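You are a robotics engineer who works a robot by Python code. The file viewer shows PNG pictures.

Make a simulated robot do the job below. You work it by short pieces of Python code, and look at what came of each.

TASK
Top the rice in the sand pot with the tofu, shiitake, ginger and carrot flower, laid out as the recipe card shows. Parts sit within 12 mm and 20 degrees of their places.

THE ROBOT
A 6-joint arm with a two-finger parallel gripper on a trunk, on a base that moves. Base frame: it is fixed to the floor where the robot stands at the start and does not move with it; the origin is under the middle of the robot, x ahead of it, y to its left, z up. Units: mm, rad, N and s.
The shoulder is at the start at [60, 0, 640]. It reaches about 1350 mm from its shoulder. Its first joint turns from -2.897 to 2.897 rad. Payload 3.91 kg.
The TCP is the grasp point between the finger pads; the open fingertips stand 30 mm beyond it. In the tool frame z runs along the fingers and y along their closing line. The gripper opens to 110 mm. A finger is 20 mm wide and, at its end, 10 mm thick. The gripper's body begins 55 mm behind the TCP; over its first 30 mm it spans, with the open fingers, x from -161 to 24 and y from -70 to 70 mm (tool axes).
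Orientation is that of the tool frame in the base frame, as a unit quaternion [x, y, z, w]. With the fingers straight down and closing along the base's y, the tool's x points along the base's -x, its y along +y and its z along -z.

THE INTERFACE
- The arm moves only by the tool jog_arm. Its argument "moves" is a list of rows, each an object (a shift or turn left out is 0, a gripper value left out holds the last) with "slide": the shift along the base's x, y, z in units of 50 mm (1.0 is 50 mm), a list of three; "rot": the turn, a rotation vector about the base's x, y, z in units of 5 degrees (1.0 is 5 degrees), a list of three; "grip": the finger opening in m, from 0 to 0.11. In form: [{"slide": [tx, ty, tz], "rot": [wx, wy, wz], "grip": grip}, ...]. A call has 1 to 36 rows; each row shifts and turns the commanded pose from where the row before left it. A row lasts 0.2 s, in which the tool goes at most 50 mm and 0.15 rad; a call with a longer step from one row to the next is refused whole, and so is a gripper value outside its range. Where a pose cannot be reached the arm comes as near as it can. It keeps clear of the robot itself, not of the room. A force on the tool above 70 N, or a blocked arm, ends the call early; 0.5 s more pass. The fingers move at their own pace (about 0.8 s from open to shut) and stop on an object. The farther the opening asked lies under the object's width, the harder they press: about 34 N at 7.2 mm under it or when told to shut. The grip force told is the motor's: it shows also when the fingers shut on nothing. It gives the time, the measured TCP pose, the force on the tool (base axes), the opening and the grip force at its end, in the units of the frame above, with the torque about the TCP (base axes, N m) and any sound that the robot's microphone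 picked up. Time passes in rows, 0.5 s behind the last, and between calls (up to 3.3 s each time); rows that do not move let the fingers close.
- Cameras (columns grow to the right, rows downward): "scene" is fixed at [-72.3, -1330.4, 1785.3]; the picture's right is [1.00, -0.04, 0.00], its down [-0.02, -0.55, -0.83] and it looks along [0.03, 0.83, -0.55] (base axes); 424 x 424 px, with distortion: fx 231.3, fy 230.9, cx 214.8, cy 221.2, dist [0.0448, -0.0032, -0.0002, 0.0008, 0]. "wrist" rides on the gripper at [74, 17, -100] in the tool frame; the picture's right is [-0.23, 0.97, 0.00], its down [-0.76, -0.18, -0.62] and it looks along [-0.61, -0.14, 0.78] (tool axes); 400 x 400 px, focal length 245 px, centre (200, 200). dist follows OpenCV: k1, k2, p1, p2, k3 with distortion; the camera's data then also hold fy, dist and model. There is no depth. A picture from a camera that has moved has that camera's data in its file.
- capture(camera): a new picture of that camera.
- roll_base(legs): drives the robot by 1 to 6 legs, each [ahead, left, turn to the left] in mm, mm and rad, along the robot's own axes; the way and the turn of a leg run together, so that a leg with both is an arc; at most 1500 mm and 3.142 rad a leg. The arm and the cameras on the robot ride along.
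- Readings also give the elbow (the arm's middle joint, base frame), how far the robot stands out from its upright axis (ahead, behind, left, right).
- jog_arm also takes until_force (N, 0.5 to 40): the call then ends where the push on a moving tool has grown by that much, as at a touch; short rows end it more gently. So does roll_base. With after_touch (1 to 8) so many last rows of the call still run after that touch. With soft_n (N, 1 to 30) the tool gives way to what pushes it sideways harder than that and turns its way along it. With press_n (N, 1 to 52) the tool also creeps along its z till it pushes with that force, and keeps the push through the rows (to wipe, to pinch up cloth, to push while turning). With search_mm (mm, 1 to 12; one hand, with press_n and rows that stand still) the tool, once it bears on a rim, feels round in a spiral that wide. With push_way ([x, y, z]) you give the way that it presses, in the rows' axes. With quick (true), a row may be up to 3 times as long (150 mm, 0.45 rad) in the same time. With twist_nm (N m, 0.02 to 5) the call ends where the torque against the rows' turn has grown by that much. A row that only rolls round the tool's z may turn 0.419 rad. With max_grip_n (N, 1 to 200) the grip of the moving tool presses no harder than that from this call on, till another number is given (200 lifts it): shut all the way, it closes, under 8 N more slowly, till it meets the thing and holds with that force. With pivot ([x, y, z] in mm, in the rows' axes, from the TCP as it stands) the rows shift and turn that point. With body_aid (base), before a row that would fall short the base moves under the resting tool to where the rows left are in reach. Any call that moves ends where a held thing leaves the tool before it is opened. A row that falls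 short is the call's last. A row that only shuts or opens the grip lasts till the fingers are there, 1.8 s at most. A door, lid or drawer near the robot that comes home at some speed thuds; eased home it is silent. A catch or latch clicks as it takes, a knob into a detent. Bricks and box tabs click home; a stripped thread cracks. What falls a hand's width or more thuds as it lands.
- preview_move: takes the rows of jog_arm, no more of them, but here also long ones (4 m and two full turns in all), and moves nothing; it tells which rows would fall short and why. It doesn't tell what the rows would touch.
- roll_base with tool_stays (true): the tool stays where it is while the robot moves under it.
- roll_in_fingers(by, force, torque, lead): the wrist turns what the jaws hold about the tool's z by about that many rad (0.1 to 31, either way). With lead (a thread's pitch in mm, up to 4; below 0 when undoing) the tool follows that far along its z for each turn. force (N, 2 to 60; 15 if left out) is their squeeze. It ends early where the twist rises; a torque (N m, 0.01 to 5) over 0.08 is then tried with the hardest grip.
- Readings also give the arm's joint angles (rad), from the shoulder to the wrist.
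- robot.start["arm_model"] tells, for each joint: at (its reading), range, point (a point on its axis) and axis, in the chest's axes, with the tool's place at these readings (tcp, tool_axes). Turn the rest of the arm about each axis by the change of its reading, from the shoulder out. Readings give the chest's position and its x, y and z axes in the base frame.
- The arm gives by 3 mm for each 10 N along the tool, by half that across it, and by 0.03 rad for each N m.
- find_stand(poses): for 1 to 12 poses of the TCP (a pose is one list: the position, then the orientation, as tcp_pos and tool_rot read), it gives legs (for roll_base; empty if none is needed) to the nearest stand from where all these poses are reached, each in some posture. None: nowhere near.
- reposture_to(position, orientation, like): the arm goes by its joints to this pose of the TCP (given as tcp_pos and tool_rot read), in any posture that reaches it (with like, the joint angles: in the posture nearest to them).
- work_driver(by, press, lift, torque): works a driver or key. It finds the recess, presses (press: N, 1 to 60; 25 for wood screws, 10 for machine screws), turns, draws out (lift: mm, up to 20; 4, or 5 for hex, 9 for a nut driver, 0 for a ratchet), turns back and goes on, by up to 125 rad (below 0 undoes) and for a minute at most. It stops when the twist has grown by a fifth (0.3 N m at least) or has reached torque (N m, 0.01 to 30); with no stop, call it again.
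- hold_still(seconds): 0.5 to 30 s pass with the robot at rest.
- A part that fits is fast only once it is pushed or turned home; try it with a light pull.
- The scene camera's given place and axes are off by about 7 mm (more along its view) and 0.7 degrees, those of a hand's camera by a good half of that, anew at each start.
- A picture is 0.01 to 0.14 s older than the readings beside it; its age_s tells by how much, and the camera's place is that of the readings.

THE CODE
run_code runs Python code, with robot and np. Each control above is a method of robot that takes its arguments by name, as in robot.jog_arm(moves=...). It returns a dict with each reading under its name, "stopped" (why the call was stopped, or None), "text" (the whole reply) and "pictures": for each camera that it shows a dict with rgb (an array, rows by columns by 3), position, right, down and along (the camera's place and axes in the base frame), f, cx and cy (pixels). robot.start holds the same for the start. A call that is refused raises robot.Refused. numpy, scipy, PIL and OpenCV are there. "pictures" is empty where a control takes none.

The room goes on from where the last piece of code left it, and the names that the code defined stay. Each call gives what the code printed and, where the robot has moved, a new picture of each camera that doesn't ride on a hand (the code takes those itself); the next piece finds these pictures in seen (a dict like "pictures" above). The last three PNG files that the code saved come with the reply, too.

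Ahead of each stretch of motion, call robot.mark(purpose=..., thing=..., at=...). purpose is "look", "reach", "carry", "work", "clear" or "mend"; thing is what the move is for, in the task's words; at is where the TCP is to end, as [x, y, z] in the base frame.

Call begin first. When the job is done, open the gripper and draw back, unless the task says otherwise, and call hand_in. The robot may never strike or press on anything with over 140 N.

Request:
begin()

```text
The code runs in /workdir/runs/start0.
time: 0.0
tcp_pos: [278.2, -475.9, 1138.5]
tool_rot: [0.0, 1.0, 0.001, 0.001]
ft_force: [1.1, 0.2, 0.2]
torque: [-0.01, 0.03, -0.03]
opening: 109.8
gripper_force: 0.0
joint angles: [1.143, -0.106, 0.0, 1.559, 0.002, 1.688, -1.143]
elbow: [53.5, 13.5, 1233.9]
robot x, y, heading: [3.6, 2.3, -0.002]
stands out: [441.0, 305.0, 305.0, 546.0]
chest position: [60.1, 0.4, 639.3]
chest axes: [[1.0, 0.0, -0.0016], [0.0, 1.0, 0.0014], [0.0016, -0.0014, 1.0]]
at 0 s; pictures: scene
```

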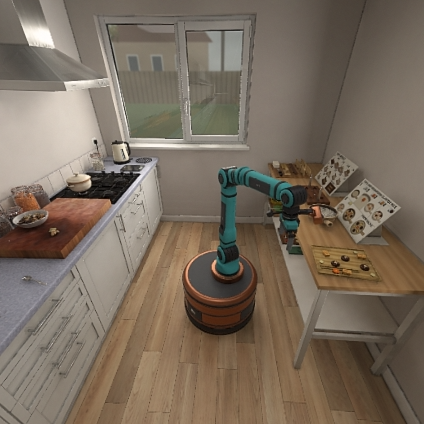

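```python
from PIL import Image
import cv2, json
def save(p,name,s=2,crop=None):
    im=Image.fromarray(p['rgb'] if isinstance(p,dict) else p)
    if crop: im=im.crop(crop)
    im=im.resize((int(im.width*s),int(im.height*s)),Image.LANCZOS); im.save(name)
print({k:v for k,v in robot.start.items() if k not in('pictures','text')})
r=robot.capture(camera='scene'); S0=r['pictures']['scene']
print({k:v for k,v in S0.items() if k!='rgb'})
r=robot.capture(camera='wrist'); W0=r['pictures']['wrist']
print({k:v for k,v in W0.items() if k!='rgb'})
save(S0,'s.png',2.5); save(S0,'sc.png',6,(255,140,424,310)); save(W0,'w.png',2.5)
```

```text
{'stopped': None, 'time': 0.0, 'tcp_pos': [278.2, -475.9, 1138.5], 'tool_rot': [0.0, 1.0, 0.001, 0.001], 'ft_force': [1.1, 0.2, 0.2], 'torque': [-0.01, 0.03, -0.03], 'opening': 109.8, 'gripper_force': 0.0, 'joint angles': [1.143, -0.106, 0.0, 1.559, 0.002, 1.688, -1.143], 'elbow': [53.5, 13.5, 1233.9], 'robot x, y, heading': [3.6, 2.3, -0.002], 'stands out': [441.0, 305.0, 305.0, 546.0], 'chest position': [60.1, 0.4, 639.3], 'chest axes': [[1.0, 0.0, -0.0016], [0.0, 1.0, 0.0014], [0.0016, -0.0014, 1.0]], 'arm_model': {'at': [1.14354, -0.10647, 0.0, 1.55806, 0.00157, 1.68773, -1.14302], 'range': [[-2.86234, 2.86234], [-1.46608, 2.05949], [0.0, 0.0], [0.03491, 2.56563], [-2.86234, 2.86234], [-2.00713, 2.00713], [-3.00197, 3.00197]], 'point': [[-0.8, 0.7, -149.4], [-1.0, 0.9, 0.6], [-9.1, 18.3, 177.4], [-9.0, 17.2, 594.9], [60.6, -135.9, 662.0], [213.7, -472.1, 707.0], [214.0, -472.3, 637.0]], 'axis': [[0.0016, -0.0014, -1.0], [0.9101, 0.4144, 0.0009], [0.0, 0.0, 0.0], [0.9101, 0.4144, 0.0009], [0.4113, -0.9035, 0.1209], [0.91, 0.4146, 0.0025], [0.0041, -0.0029, -1.0]], 'slides': [False, False, False, False, False, False, False], 'tcp': [214.5, -472.7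, 502.0], 'tool_axes': [[-1.0, 0.0003, -0.0041], [0.0003, 1.0, -0.0029], [0.0041, -0.0029, -1.0]]}}
{'position': array([  -72.3, -1330.4,  1785.3]), 'right': array([ 0.9993, -0.0362,  0.    ]), 'down': array([-0.02  , -0.5528, -0.8331]), 'along': array([ 0.0301,  0.8325, -0.5531]), 'f': 231.3, 'cx': 214.8, 'cy': 221.2, 'fy': 230.9, 'dist': array([ 0.0448, -0.0032, -0.0002,  0.0008,  0.    ]), 'model': 'radial', 'age_s': 0.063}
{'position': array([ 203.9, -459.8, 1240.1]), 'right': array([ 0.2276,  0.9738, -0.0012]), 'down': array([ 0.7605, -0.1769,  0.6248]), 'along': array([ 0.6082, -0.1431, -0.7808]), 'f': 245.4, 'cx': 200.0, 'cy': 200.0, 'age_s': 0.037}
at 0 s; pictures: s.png, sc.png, w.png
```

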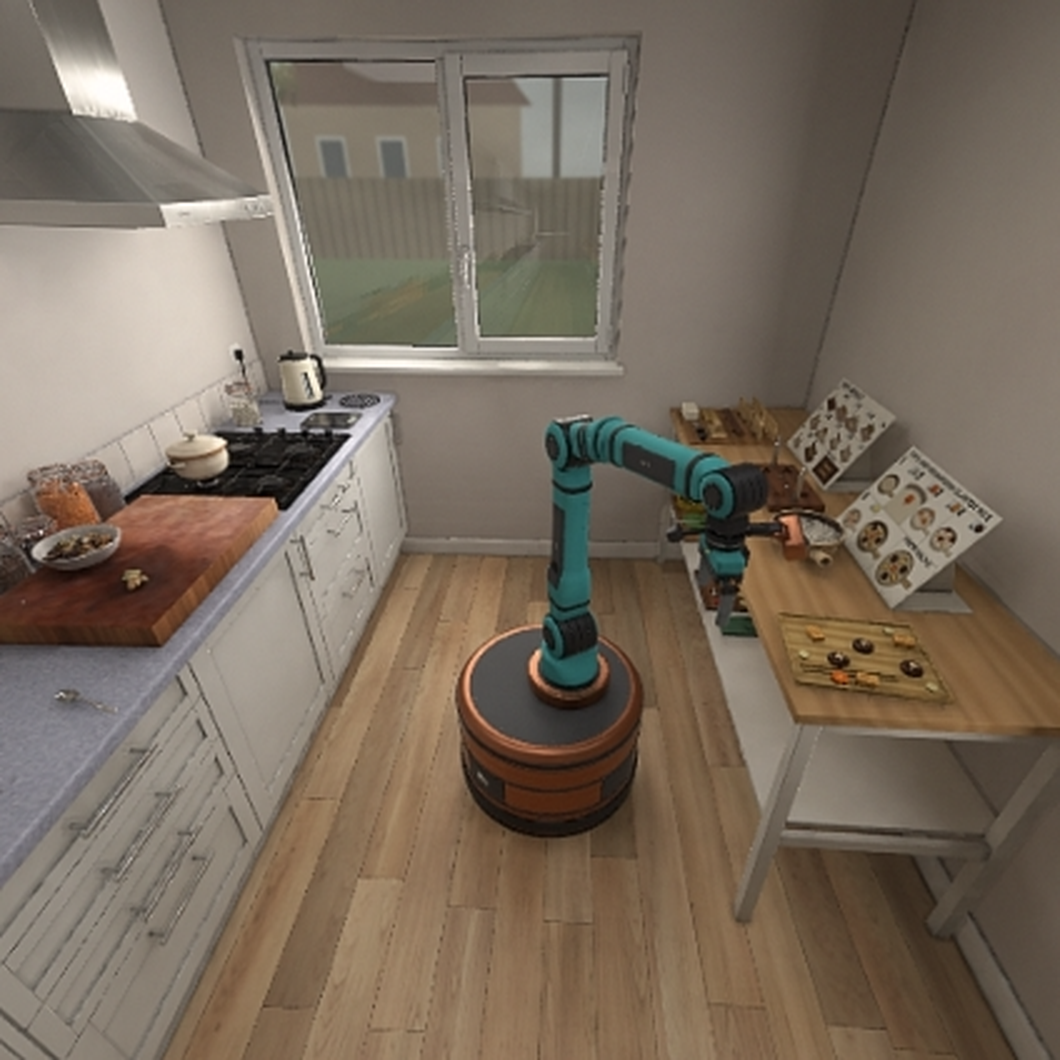

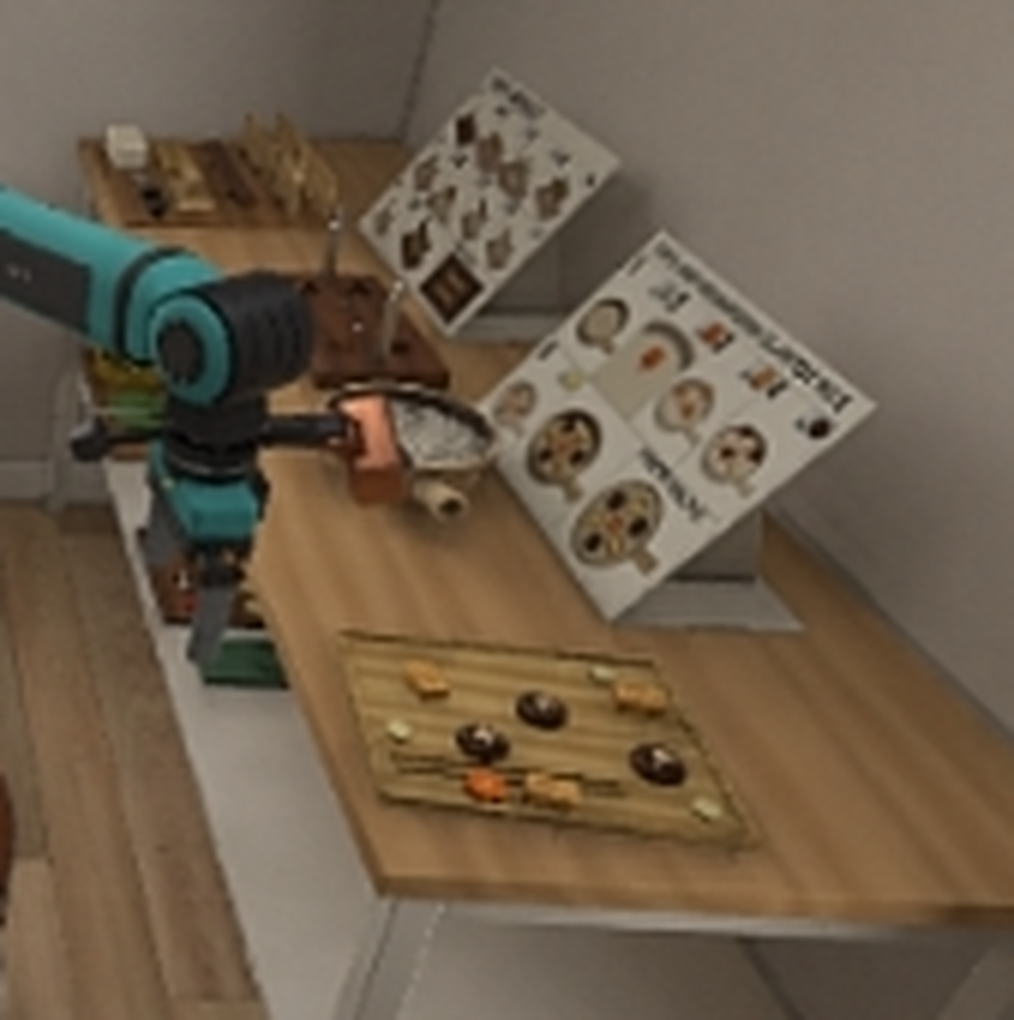

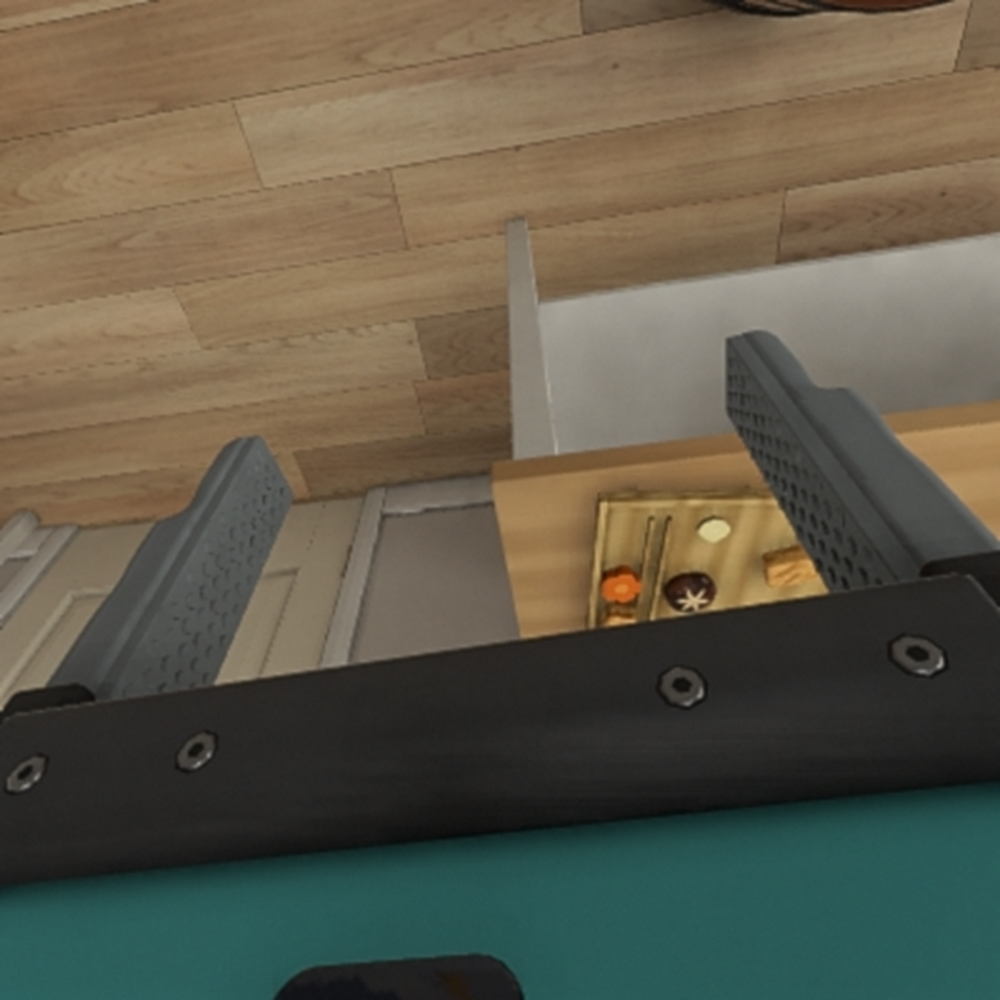

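```python
from scipy.spatial.transform import Rotation as Rot
def ray(p,u,v):
    if 'dist' in p:
        K=np.array([[p['f'],0,p['cx']],[0,p.get('fy',p['f']),p['cy']],[0,0,1]])
        x,y=cv2.undistortPoints(np.array([[[u,v]]],float),K,np.array(p['dist']))[0,0]
    else: x,y=(u-p['cx'])/p['f'],(v-p['cy'])/p['f']
    d=np.array(p['along'])+x*np.array(p['right'])+y*np.array(p['down'])
    return np.array(p['position'],float),d/np.linalg.norm(d)
def onz(p,u,v,z):
    o,d=ray(p,u,v); return o+d*(z-o[2])/d[2]
def tri(obs):
    A=np.zeros((3,3));b=np.zeros(3);R=[]
    for p,u,v in obs:
        o,d=ray(p,u,v);M=np.eye(3)-np.outer(d,d);A+=M;b+=M@o;R.append((o,M))
    X=np.linalg.solve(A,b); return X,[round(float(np.linalg.norm(M@(X-o))),1) for o,M in R]
def proj(p,X):
    X=np.atleast_2d(X)-np.array(p['position']); z=X@p['along']; x=X@p['right']/z; y=X@p['down']/z
    if 'dist' in p:
        k1,k2,p1,p2,k3=p['dist']; r2=x*x+y*y; k=1+k1*r2+k2*r2*r2+k3*r2**3
        x,y=x*k+2*p1*x*y+p2*(r2+2*x*x), y*k+p1*(r2+2*y*y)+2*p2*x*y
    return np.stack([p['cx']+p['f']*x,p['cy']+p.get('fy',p['f'])*y],1)
np.set_printoptions(precision=1,suppress=True)
sc=lambda x,y:(255+x/6-.5,140+y/6-.5)
w=lambda x,y:(x/2.5-.5,y/2.5-.5)
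for n,a,b in [('corner',(383,880),(494,478)),('carrot',(485,785),(621,585)),('ging',(399,731),(713,529)),('shi',(483,740),(690,593)),('tofu',(427,680),(795,568))]:
    print(n,tri([(S0,*sc(*a)),(W0,*w(*b))]))
save(S0,'sc.png',12,(325,170,410,255))
save(S0,'sc2.png',12,(300,225,385,295))
save(S0,'sc3.png',10,(260,180,350,270))
```

```text
corner (array([ 488.8, -533. ,  841.8]), [0.5, 0.5])
carrot (array([ 609.9, -447.7,  865.5]), [0.9, 0.9])
ging (array([ 571. , -365.7,  854.8]), [1.4, 1.4])
shi (array([ 636.7, -388.9,  863.3]), [0.8, 0.8])
tofu (array([ 625.6, -299.8,  860.9]), [2.5, 2.5])
at 0 s; pictures: sc.png, sc2.png, sc3.png
```

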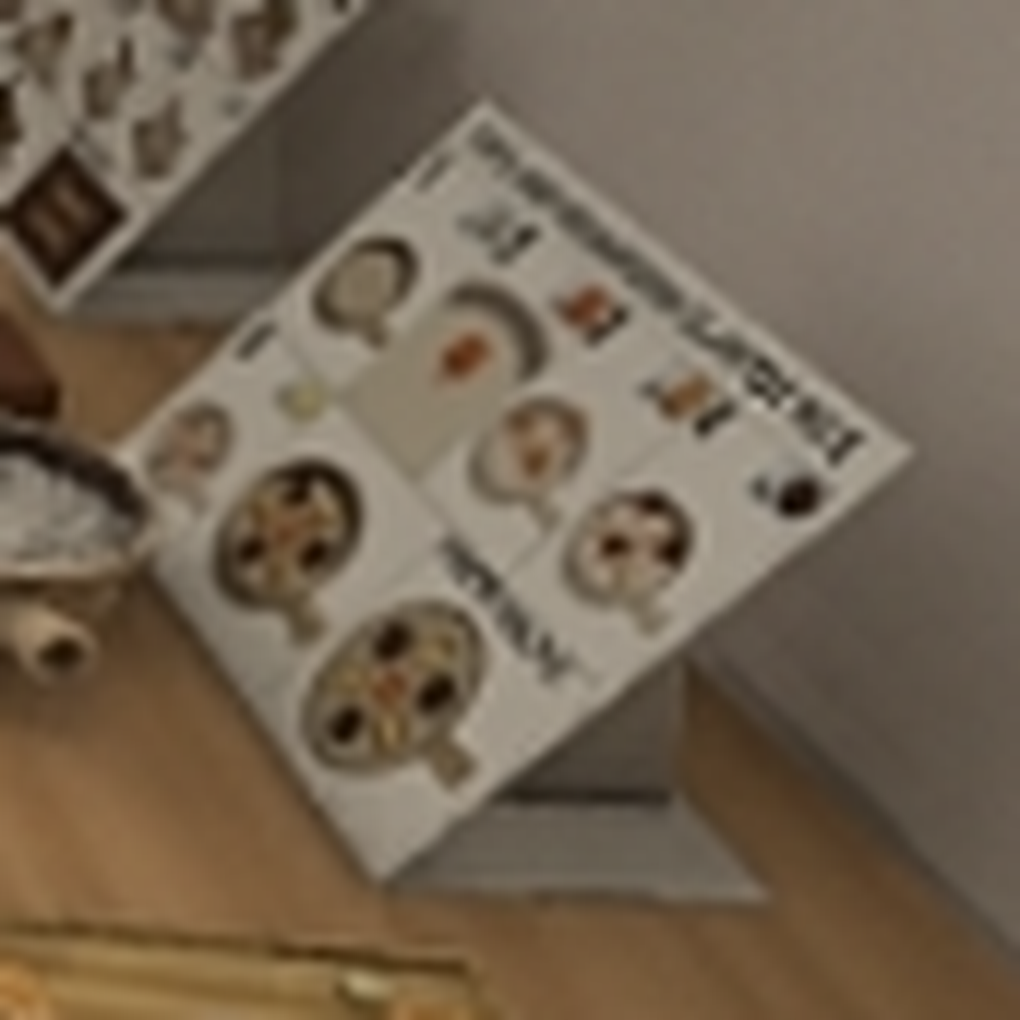

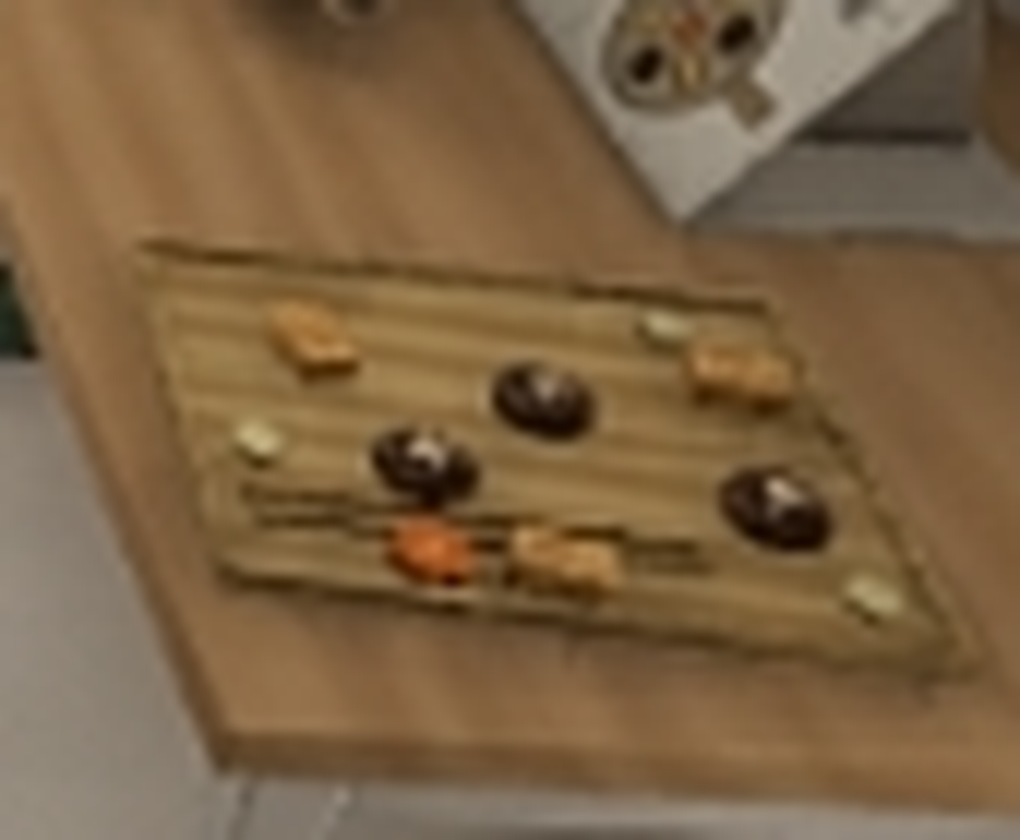

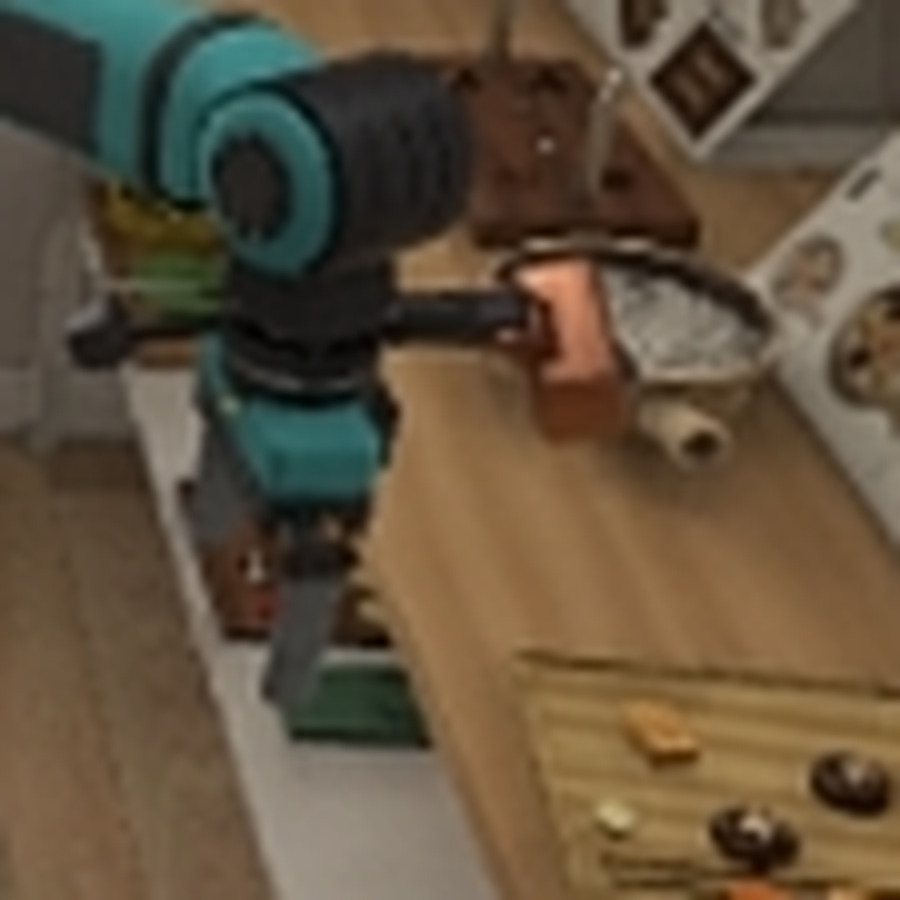

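```python
c1=lambda x,y:(325+x/12-.5,170+y/12-.5)
c2=lambda x,y:(300+x/12-.5,225+y/12-.5)
c3=lambda x,y:(260+x/10-.5,180+y/10-.5)
Z=848
for n,a in [('card near bottom',c1(381,880)),('card far bottom',c1(108,455)),('stand back',c1(765,900))]: print(n,onz(S0,*a,Z))
for n,a in [('tray',(135,245)),('tray',(770,300)),('tray',(975,675)),('tray',(220,575)),('tofu',(312,340)),('tofu',(740,375)),('tofu',(565,560)),('shi',(543,400)),('shi',(425,465)),('shi',(775,508)),('car',(430,548)),('gin',(257,440)),('gin',(665,325)),('gin',(873,597))]: print(n,onz(S0,*c2(*a),Z+12))
for z in (890,910,930): print('pot',z,onz(S0,*c3(640,310),z),onz(S0,*c3(500,275),z),onz(S0,*c3(780,335),z),onz(S0,*c3(700,440),z-20))
A=onz(S0,*c1(381,880),Z);B=onz(S0,*c1(108,455),Z)
e=(B-A)/np.linalg.norm(B-A)
for P,uv in ((A,c1(915,450)),(B,c1(485,98))):
    o,d=ray(S0,*uv); t=((P-o)@e)/(d@e); print(o+t*d)
```

```text
card near bottom [ 863.4 -199.8  848. ]
card far bottom [927.6 244.2 848. ]
stand back [1047.7 -221.5  848. ]
tray [ 564.3 -226.2  860. ]
tray [ 860.4 -278.   860. ]
tray [ 806.2 -520.2  860. ]
tray [ 513.3 -456.1  860. ]
tofu [ 622.5 -301.6  860. ]
tofu [ 814.8 -332.2  860. ]
tofu [ 669.5 -450.7  860. ]
shi [ 712.7 -347.3  860. ]
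shi [ 636.3 -389.6  860. ]
shi [ 780.  -420.8  860. ]
car [ 613.6 -442.1  860. ]
gin [ 566. -371.  860.]
gin [ 799.  -295.3  860. ]
gin [ 790.8 -475.4  860. ]
pot 890 [789.5 131.8 890. ] [706.6 187.3 890. ] [874.2  92.9 890. ] [775.1 -10.8 870. ]
pot 910 [770.2  99.2 910. ] [689.2 153.4 910. ] [853.1  61.1 910. ] [756.6 -39.7 890. ]
pot 930 [751.   66.5 930. ] [671.8 119.5 930. ] [831.9  29.3 930. ] [738.  -68.5 910. ]
[1005.1 -220.3 1117.9]
[1068.7  223.8 1104.7]
at 0 s; pictures: none, as the robot has not moved
```

```python
from scipy.spatial.transform import Slerp
R0=Rot.from_quat([0,1,0,0])
def ori(yaw=0,tilt=0): return Rot.from_euler('z',yaw,degrees=True)*Rot.from_euler('y',-tilt,degrees=True)*R0
state={'r':robot.start}
def cur():
    r=state['r']; return np.array(r['tcp_pos'],float),Rot.from_quat(r['tool_rot'])
def plan(wps,vmax=45,wmax=0.135,blend=40,grip=None,ramp=(0.45,0.8),start=None,gfrom=0.0):
    """wps: list of (pos,Rot); rounded corners, eased ends"""
    p0,q0=start or cur()
    P=[p0]+[np.array(p,float) for p,_ in wps]; Q=[q0]+[q for _,q in wps]
    rv=[np.zeros(3)]
    sl=Slerp(np.arange(len(Q)),Rot.concatenate(Q))
    n=len(P)-1; L=[max(np.linalg.norm(P[i+1]-P[i]),1e-6) for i in range(n)]
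    lin=lambda s:(lambda i:P[i]+(P[i+1]-P[i])*(s-i))(min(int(s),n-1))
    ss=np.linspace(0,n,400*n+1); pts=[]
    for s in ss:
        p=lin(s); k=int(round(s))
        if 0<k<n:
            a=min(blend/L[k-1],.5); b=min(blend/L[k],.5)
            if k-a<=s<=k+b:
                t=0.5*(s-(k-a))/a if s<k else .5+.5*(s-k)/b
                p=(1-t)**2*lin(k-a)+2*t*(1-t)*P[k]+t*t*lin(k+b)
        pts.append(p)
    pts=np.array(pts); qs=sl(ss)
    dc=np.maximum(np.linalg.norm(np.diff(pts,axis=0),axis=1)/vmax,(qs[1:]*qs[:-1].inv()).magnitude()/wmax)
    c=np.r_[0,np.cumsum(dc+1e-9)]; T=c[-1]
    N=1
    while True:
        wgt=np.ones(N)
        for i,f in enumerate(ramp):
            if i<N: wgt[i]=min(wgt[i],f); wgt[N-1-i]=min(wgt[N-1-i],f)
        if wgt.sum()>=T: break
        N+=1
    cc=np.r_[0,np.cumsum(wgt)]/wgt.sum()*T
    s2=np.clip(np.interp(cc,c,ss),0,n); pp=np.stack([np.interp(cc,c,pts[:,i]) for i in range(3)],1); qq=sl(s2)
    rows=[]
    for i in range(N):
        row={'slide':((pp[i+1]-pp[i])/50).tolist(),'rot':(np.degrees((qq[i+1]*qq[i].inv()).as_rotvec())/5).tolist()}
        if grip is not None and i>=int(gfrom*N): row['grip']=grip/1000
        rows.append(row)
    return rows
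def show(r):
    q=Rot.from_quat(r['tool_rot']); m=q.as_matrix()
    print('t',r['time'],'tcp',r['tcp_pos'],'yaw %.1f'%np.degrees(np.arctan2(-m[0,1],m[1,1])),'z',np.round(m[:,2],3).tolist(),'F',r['ft_force'],'open',r['opening'],'gf',r['gripper_force'],'stop',r['stopped'])
    for l in r['text'].split('\n'):
        if any(k in l.lower() for k in('sound','heard','thud','click','short','left the')): print('  >>',l)
def run(rows,**kw):
    r=robot.jog_arm(moves=rows,**kw); state['r']=r; show(r); return r
def go(wps,kw={},**k): return run(plan(wps,**k),**kw)
pics={}
def snap(name):
    r=robot.capture(camera='wrist'); pics[name]=r['pictures']['wrist']; return pics[name]
def saver(p,name,s=2.5): # turned upright
    Image.fromarray(p['rgb'][::-1,::-1]).resize((int(400*s),)*2,Image.LANCZOS).save(name)
rows=plan([([610,20,1140],ori(5,10))])
print(len(rows),robot.preview_move(moves=rows+plan([([770,5,1135],ori(3,40))],start=(np.array([610.,20,1140]),ori(5,10))))['text'])
robot.mark(purpose='look',thing='recipe card and sand pot',at=[610,20,1140])
r=run(rows); print(r['text']); print(list(r['pictures']))
p=snap('a'); save(p,'w.png',2.5)
```

```text
15 every row is in reach
t 4.3 tcp [612.1, 21.8, 1141.4] yaw 4.8 z [0.169, 0.011, -0.986] F [0.0, 0.2, 0.0] open 109.8 gf 0.1 stop None
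time: 4.3
tcp_pos: [612.1, 21.8, 1141.4]
tool_rot: [-0.042, 0.996, 0.002, 0.085]
ft_force: [0.0, 0.2, 0.0]
torque: [0.01, -0.03, 0.02]
opening: 109.8
gripper_force: 0.1
joint angles: [-0.037, -0.119, 0.0, 1.569, 0.005, 1.517, -0.047]
elbow: [35.1, -1.2, 1231.7]
joints allow a turn about the tool's z of: [2.967, -2.967]
robot x, y, heading: [3.6, 2.3, -0.002]
stands out: [759.0, 305.0, 305.0, 305.0]
chest position: [62.2, 1.1, 639.2]
chest axes: [[1.0, 0.0, -0.0024], [0.0, 1.0, 0.0], [0.0024, 0.0, 1.0]]
[]
at 4 s; pictures: scene, w.png
```

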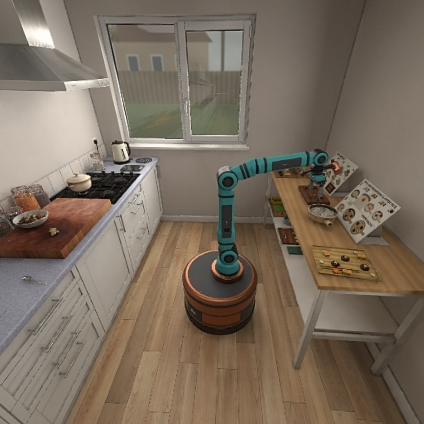

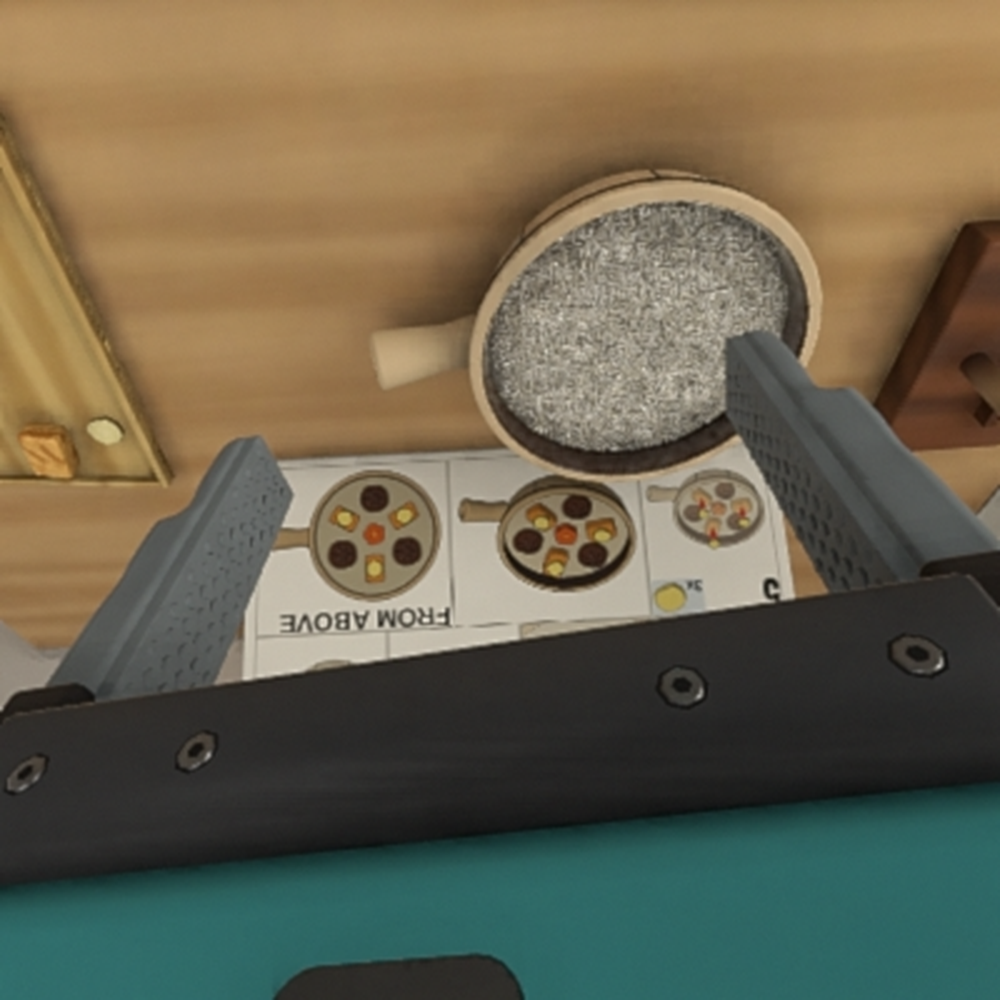

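```python
Sa=seen['scene']; Wa=pics['a']
print({k:v for k,v in Wa.items() if k!='rgb'})
for n,a,b in [('above carrot',c1(388,688),(374,534)),('persp carrot',c1(287,537),(565,535)),('3x ginger',c1(303,400),(670,597)),('5',c1(255,340),(772,590)),('handle',c3(700,440),(376,360)),('ginger',c2(665,325),(105,431)),('tofu',c2(740,372),(48,447))]:
    print(n,tri([(S0,*a),(Wa,*w(*b))]))
save(Sa,'sc.png',12,(295,180,380,250))
```

```text
{'position': array([ 520.4,   30. , 1229.8]), 'right': array([0.1, 1. , 0. ]), 'down': array([ 0.7, -0.1,  0.7]), 'along': array([ 0.7, -0.1, -0.7]), 'f': 245.4, 'cx': 200.0, 'cy': 200.0, 'age_s': 0.028}
above carrot (array([ 892.3, -115.7,  912.9]), [0.9, 0.9])
persp carrot (array([918.7,  37.7, 914.3]), [2.4, 2.4])
3x ginger (array([951.7, 114.3, 963.1]), [2.4, 2.4])
5 (array([966.7, 198.2, 958.5]), [1.7, 1.7])
handle (array([736.7, -67.5, 908.2]), [2.2, 2.2])
ginger (array([ 792.2, -302.2,  865.5]), [1.3, 1.3])
tofu (array([ 796.7, -347.9,  874.1]), [4.1, 4.1])
at 4 s; pictures: sc.png
```

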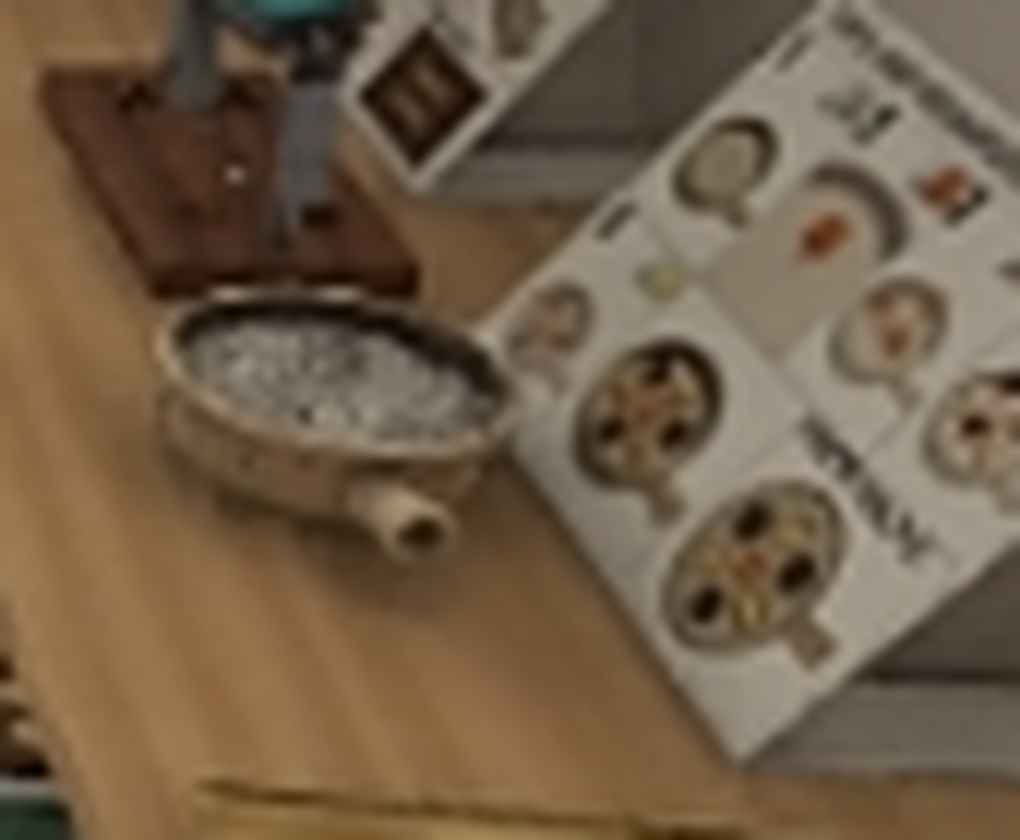

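```python
np.set_printoptions(precision=3,suppress=True)
p_,q_=cur(); M=q_.as_matrix()
camT={k:M.T@Wa[k] for k in('right','down','along')}; camT['position']=M.T@(Wa['position']-p_); print(camT)
def vcam(p,q):
    M=q.as_matrix(); d={k:M@camT[k] for k in('right','down','along')}; d['position']=np.array(p)+M@camT['position']; d.update(f=245.4,cx=200,cy=200); return d
np.set_printoptions(precision=1,suppress=True)
card=np.array([[860,-200,852],[925,244,852],[1068,224,1110],[1005,-220,1112],[892,-116,913]])
for p,y,t in [([770,5,1135],3,40),([790,-20,1120],3,44),([790,-30,1110],5,46),([810,-40,1100],5,48),([780,-10,1110],8,46)]:
    print(p,y,t,proj(vcam(p,ori(y,t)),card).round().tolist())
```

```text
{'right': array([-0.227,  0.974, -0.002]), 'down': array([-0.76 , -0.179, -0.625]), 'along': array([-0.609, -0.14 ,  0.781]), 'position': array([  74.403,   15.588, -102.528])}
[770, 5, 1135] 3 40 [[6.0, 10.0], [366.0, -25.0], [351.0, 194.0], [75.0, 236.0], [91.0, 58.0]]
[790, -20, 1120] 3 44 [[-6.0, -23.0], [408.0, -64.0], [374.0, 186.0], [82.0, 233.0], [94.0, 35.0]]
[790, -30, 1110] 5 46 [[-14.0, -34.0], [413.0, -62.0], [371.0, 186.0], [81.0, 235.0], [95.0, 32.0]]
[810, -40, 1100] 5 48 [[-35.0, -63.0], [447.0, -92.0], [386.0, 183.0], [81.0, 237.0], [92.0, 15.0]]
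[780, -10, 1110] 8 46 [[-37.0, -28.0], [375.0, -34.0], [341.0, 192.0], [60.0, 239.0], [74.0, 41.0]]
at 4 s; pictures: none, as the robot has not moved
```

```python
robot.mark(purpose='look',thing='recipe card',at=[765,-15,1135])
r=go([([765,-15,1135],ori(5,38))])
p=snap('b'); saver(p,'w.png',3)
```

```text
t 6.1 tcp [761.9, -17.3, 1135.8] yaw 5.1 z [0.615, 0.056, -0.787] F [-0.2, -0.1, -0.4] open 109.8 gf 0.1 stop None
at 6 s; pictures: scene, w.png
```

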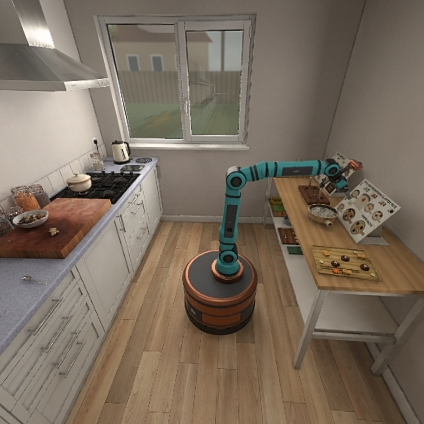

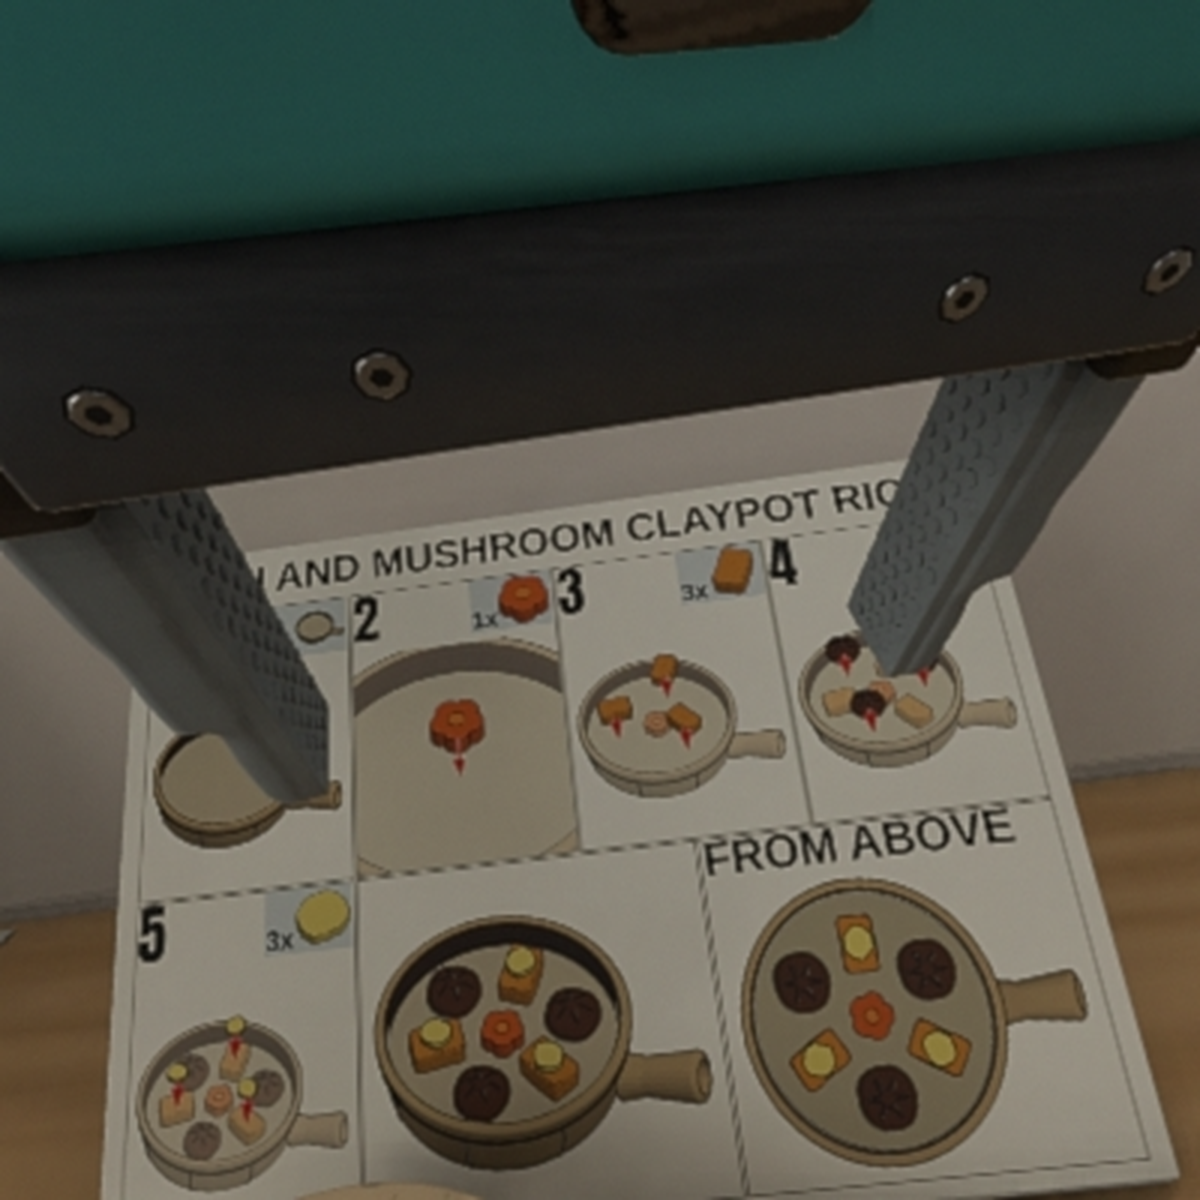

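```python
def snapavg(name,n=6):
    ps=[robot.capture(camera='wrist')['pictures']['wrist'] for _ in range(n)]
    p=dict(ps[0]); p['rgb']=np.mean([x['rgb'].astype(float) for x in ps],0).round().astype(np.uint8); pics[name]=p
    return p
Wb=snapavg('b')
wb=lambda x,y:(399-(x/3-.5+1/6),399-(y/3-.5+1/6))
pts=[]
for n,a,b in [('above carrot',(374,534),(872,1015)),('persp carrot',(565,535),(502,1032)),('3x ginger',(670,597),(322,916)),('5',(772,590),(152,935)),('cross',(452,627),(700,840)),('g5 carrot',(718,509),(218,1098)),('corner',(257,636),(1051,798)),('shi',(374,497),(887,1098))]:
    X,e=tri([(Wa,*w(*a)),(Wb,*wb(*b))]); print(n,X,e); pts.append(X)
pts=np.array(pts); c=pts.mean(0); n=np.linalg.svd(pts-c)[2][2]; n*=np.sign(n[2]); print(c,n.round(3).tolist(),(pts-c)@n)
def rect(p,o,ex,ey,wd,ht,s):
    xs=(np.arange(int(wd*s))+.5)/s-wd/2; ys=(np.arange(int(ht*s))+.5)/s-ht/2
    X,Y=np.meshgrid(xs,ys); P=np.array(o)+X[...,None]*ex+Y[...,None]*ey
    uv=proj(p,P.reshape(-1,3)).reshape(*X.shape,2).astype(np.float32)
    return cv2.remap(p['rgb'],uv[...,0],uv[...,1],cv2.INTER_CUBIC)
ex=np.cross([0,0,1],n); ex/=np.linalg.norm(ex); ey=np.cross(ex,n)
if ey[2]>0: ey=-ey
print(ex,ey)
br=lambda im,g=1.6:np.clip(im*g,0,255).astype(np.uint8)
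Image.fromarray(br(rect(Wb,c+ey*-45,ex,ey,500,340,2.4))).save('card.png')
Image.fromarray(br(rect(Wb,pts[0]+ex*10,ex,ey,170,140,7))).save('card2.png')
Image.fromarray(br(rect(Wa,pts[0]+ex*10,ex,ey,170,140,7),1.1)).save('card3.png')
```

```text
above carrot [ 879.8 -109.8  924.8] [0.7, 0.7]
persp carrot [891.4  37.5 939.1] [0.3, 0.3]
3x ginger [929.9 110.1 979.6] [0.2, 0.2]
5 [942.4 189.  976.2] [0.9, 0.9]
cross [909.8 -53.4 996.9] [0.2, 0.2]
g5 carrot [902.8 158.1 922.6] [0.6, 0.6]
corner [ 908.5 -204.4  987.6] [0.1, 0.1]
shi [ 868.8 -109.4  895.5] [0.8, 0.8]
[904.2   2.2 952.8] [-0.889, 0.086, 0.45] [-0.5  8.2 -1.5 -7.5 10.1  1.  -5.9 -3.9]
[-0.1 -1.   0. ] [-0.4  0.  -0.9]
at 6 s; pictures: card.png, card2.png, card3.png
```

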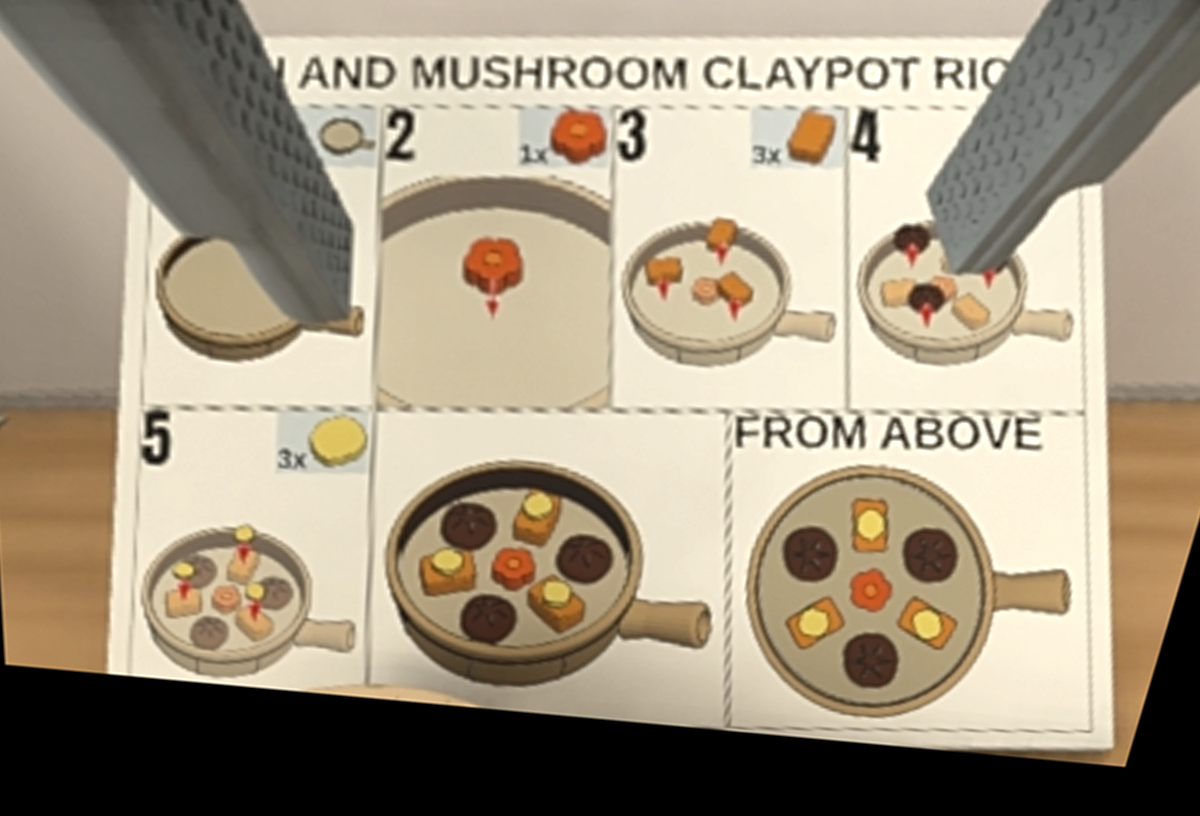

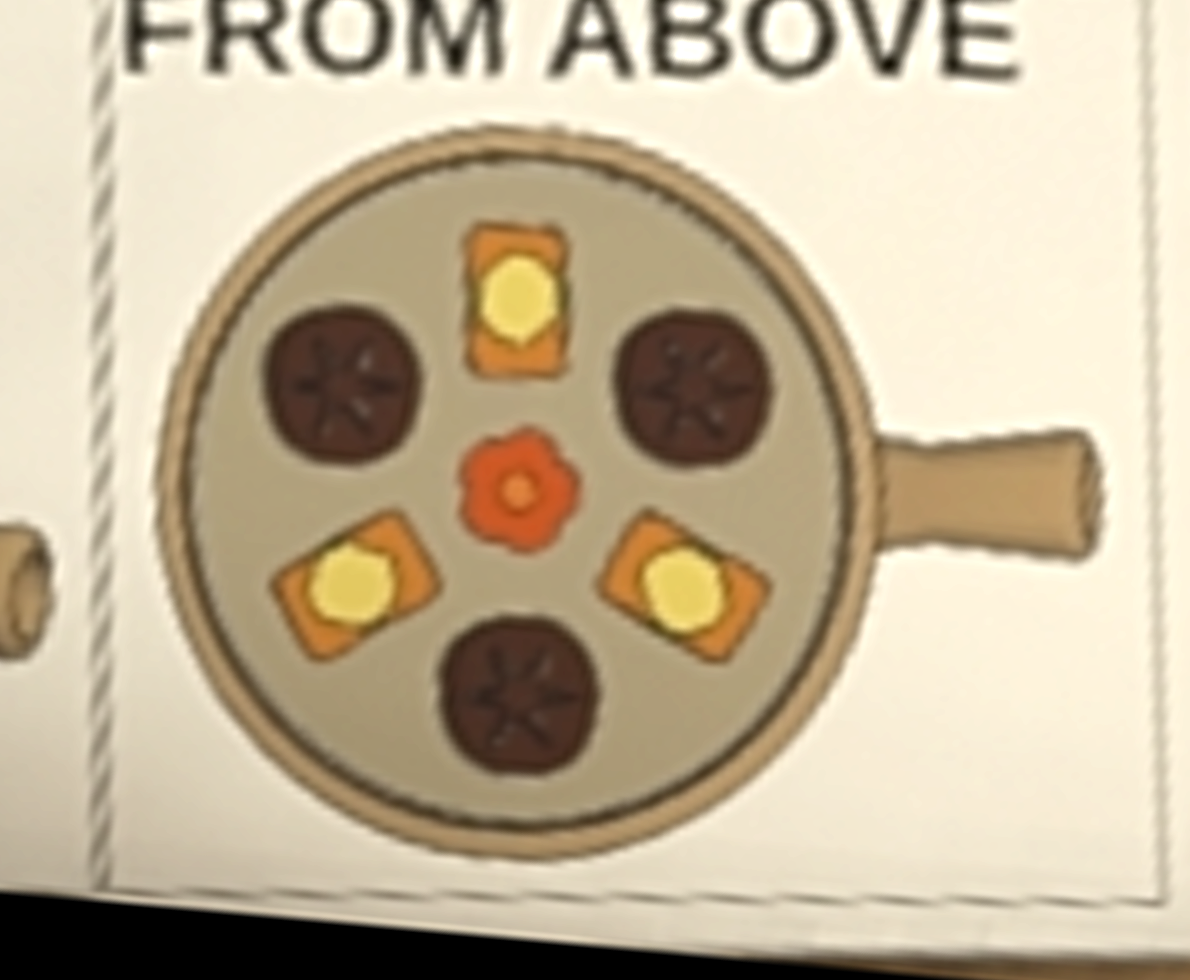

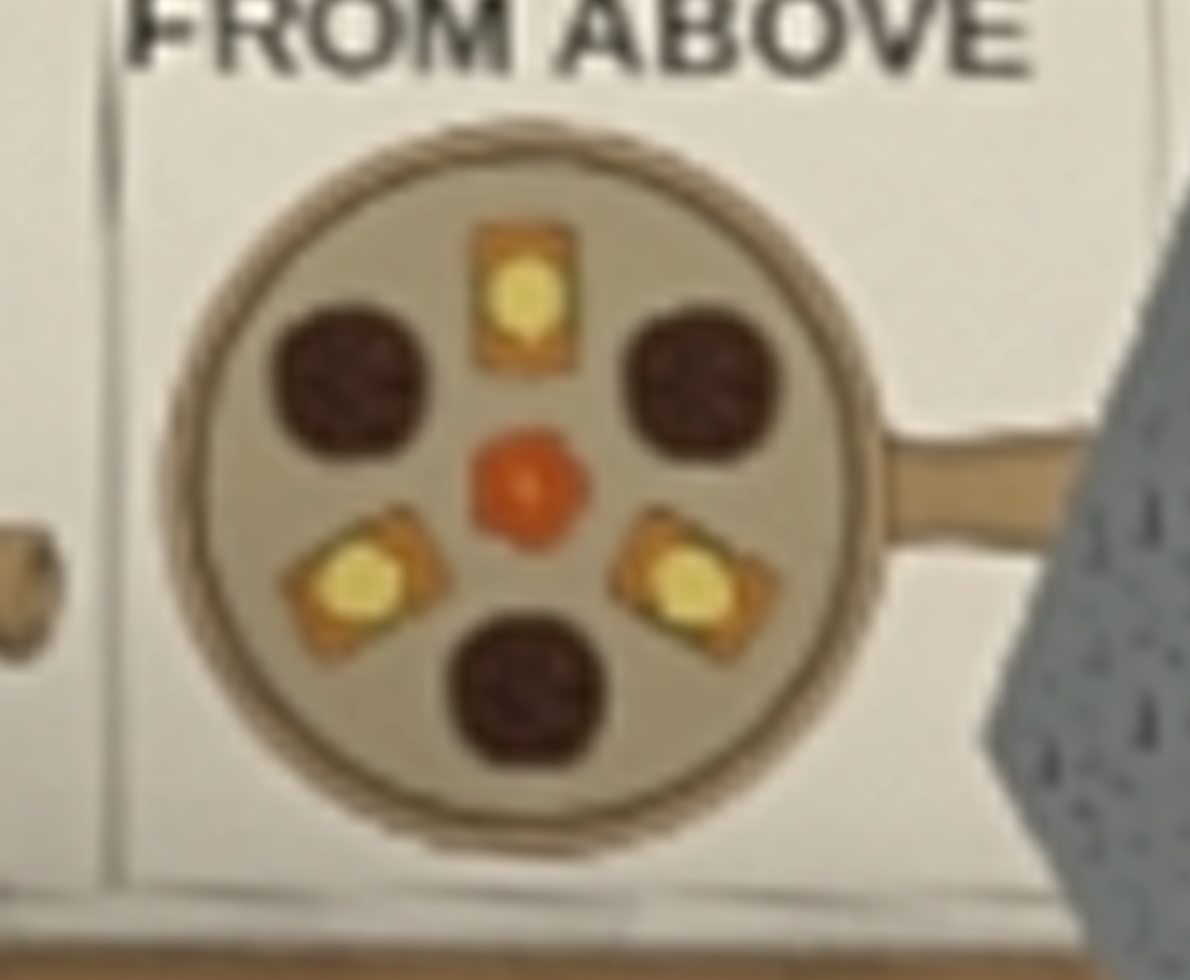

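```python
p_,q_=cur(); M=q_.as_matrix(); print(M.T@(Wb['position']-p_),[(M.T@Wb[k]).round(4).tolist() for k in('right','down','along')])
Image.fromarray(np.clip((rect(Wb,pts[0],ex,ey,80,80,14).astype(float)-10)*3,0,255).astype(np.uint8)).save('card2.png')
robot.mark(purpose='reach',thing='carrot flower',at=[610,-410,1060])
r=go([([610,-410,1060],ori(0,0))])
Wc=snapavg('c'); saver(Wc,'w.png',3)
```

```text
[  71.2   16.8 -100.3] [[-0.2269, 0.9739, 0.0006], [-0.761, -0.1769, -0.6242], [-0.6078, -0.1421, 0.7813]]
t 9.4 tcp [608.8, -411.2, 1061.1] yaw 0.1 z [0.004, -0.002, -1.0] F [-0.1, -0.4, 0.1] open 109.8 gf 0.1 stop None
at 9 s; pictures: scene, card2.png, w.png
```

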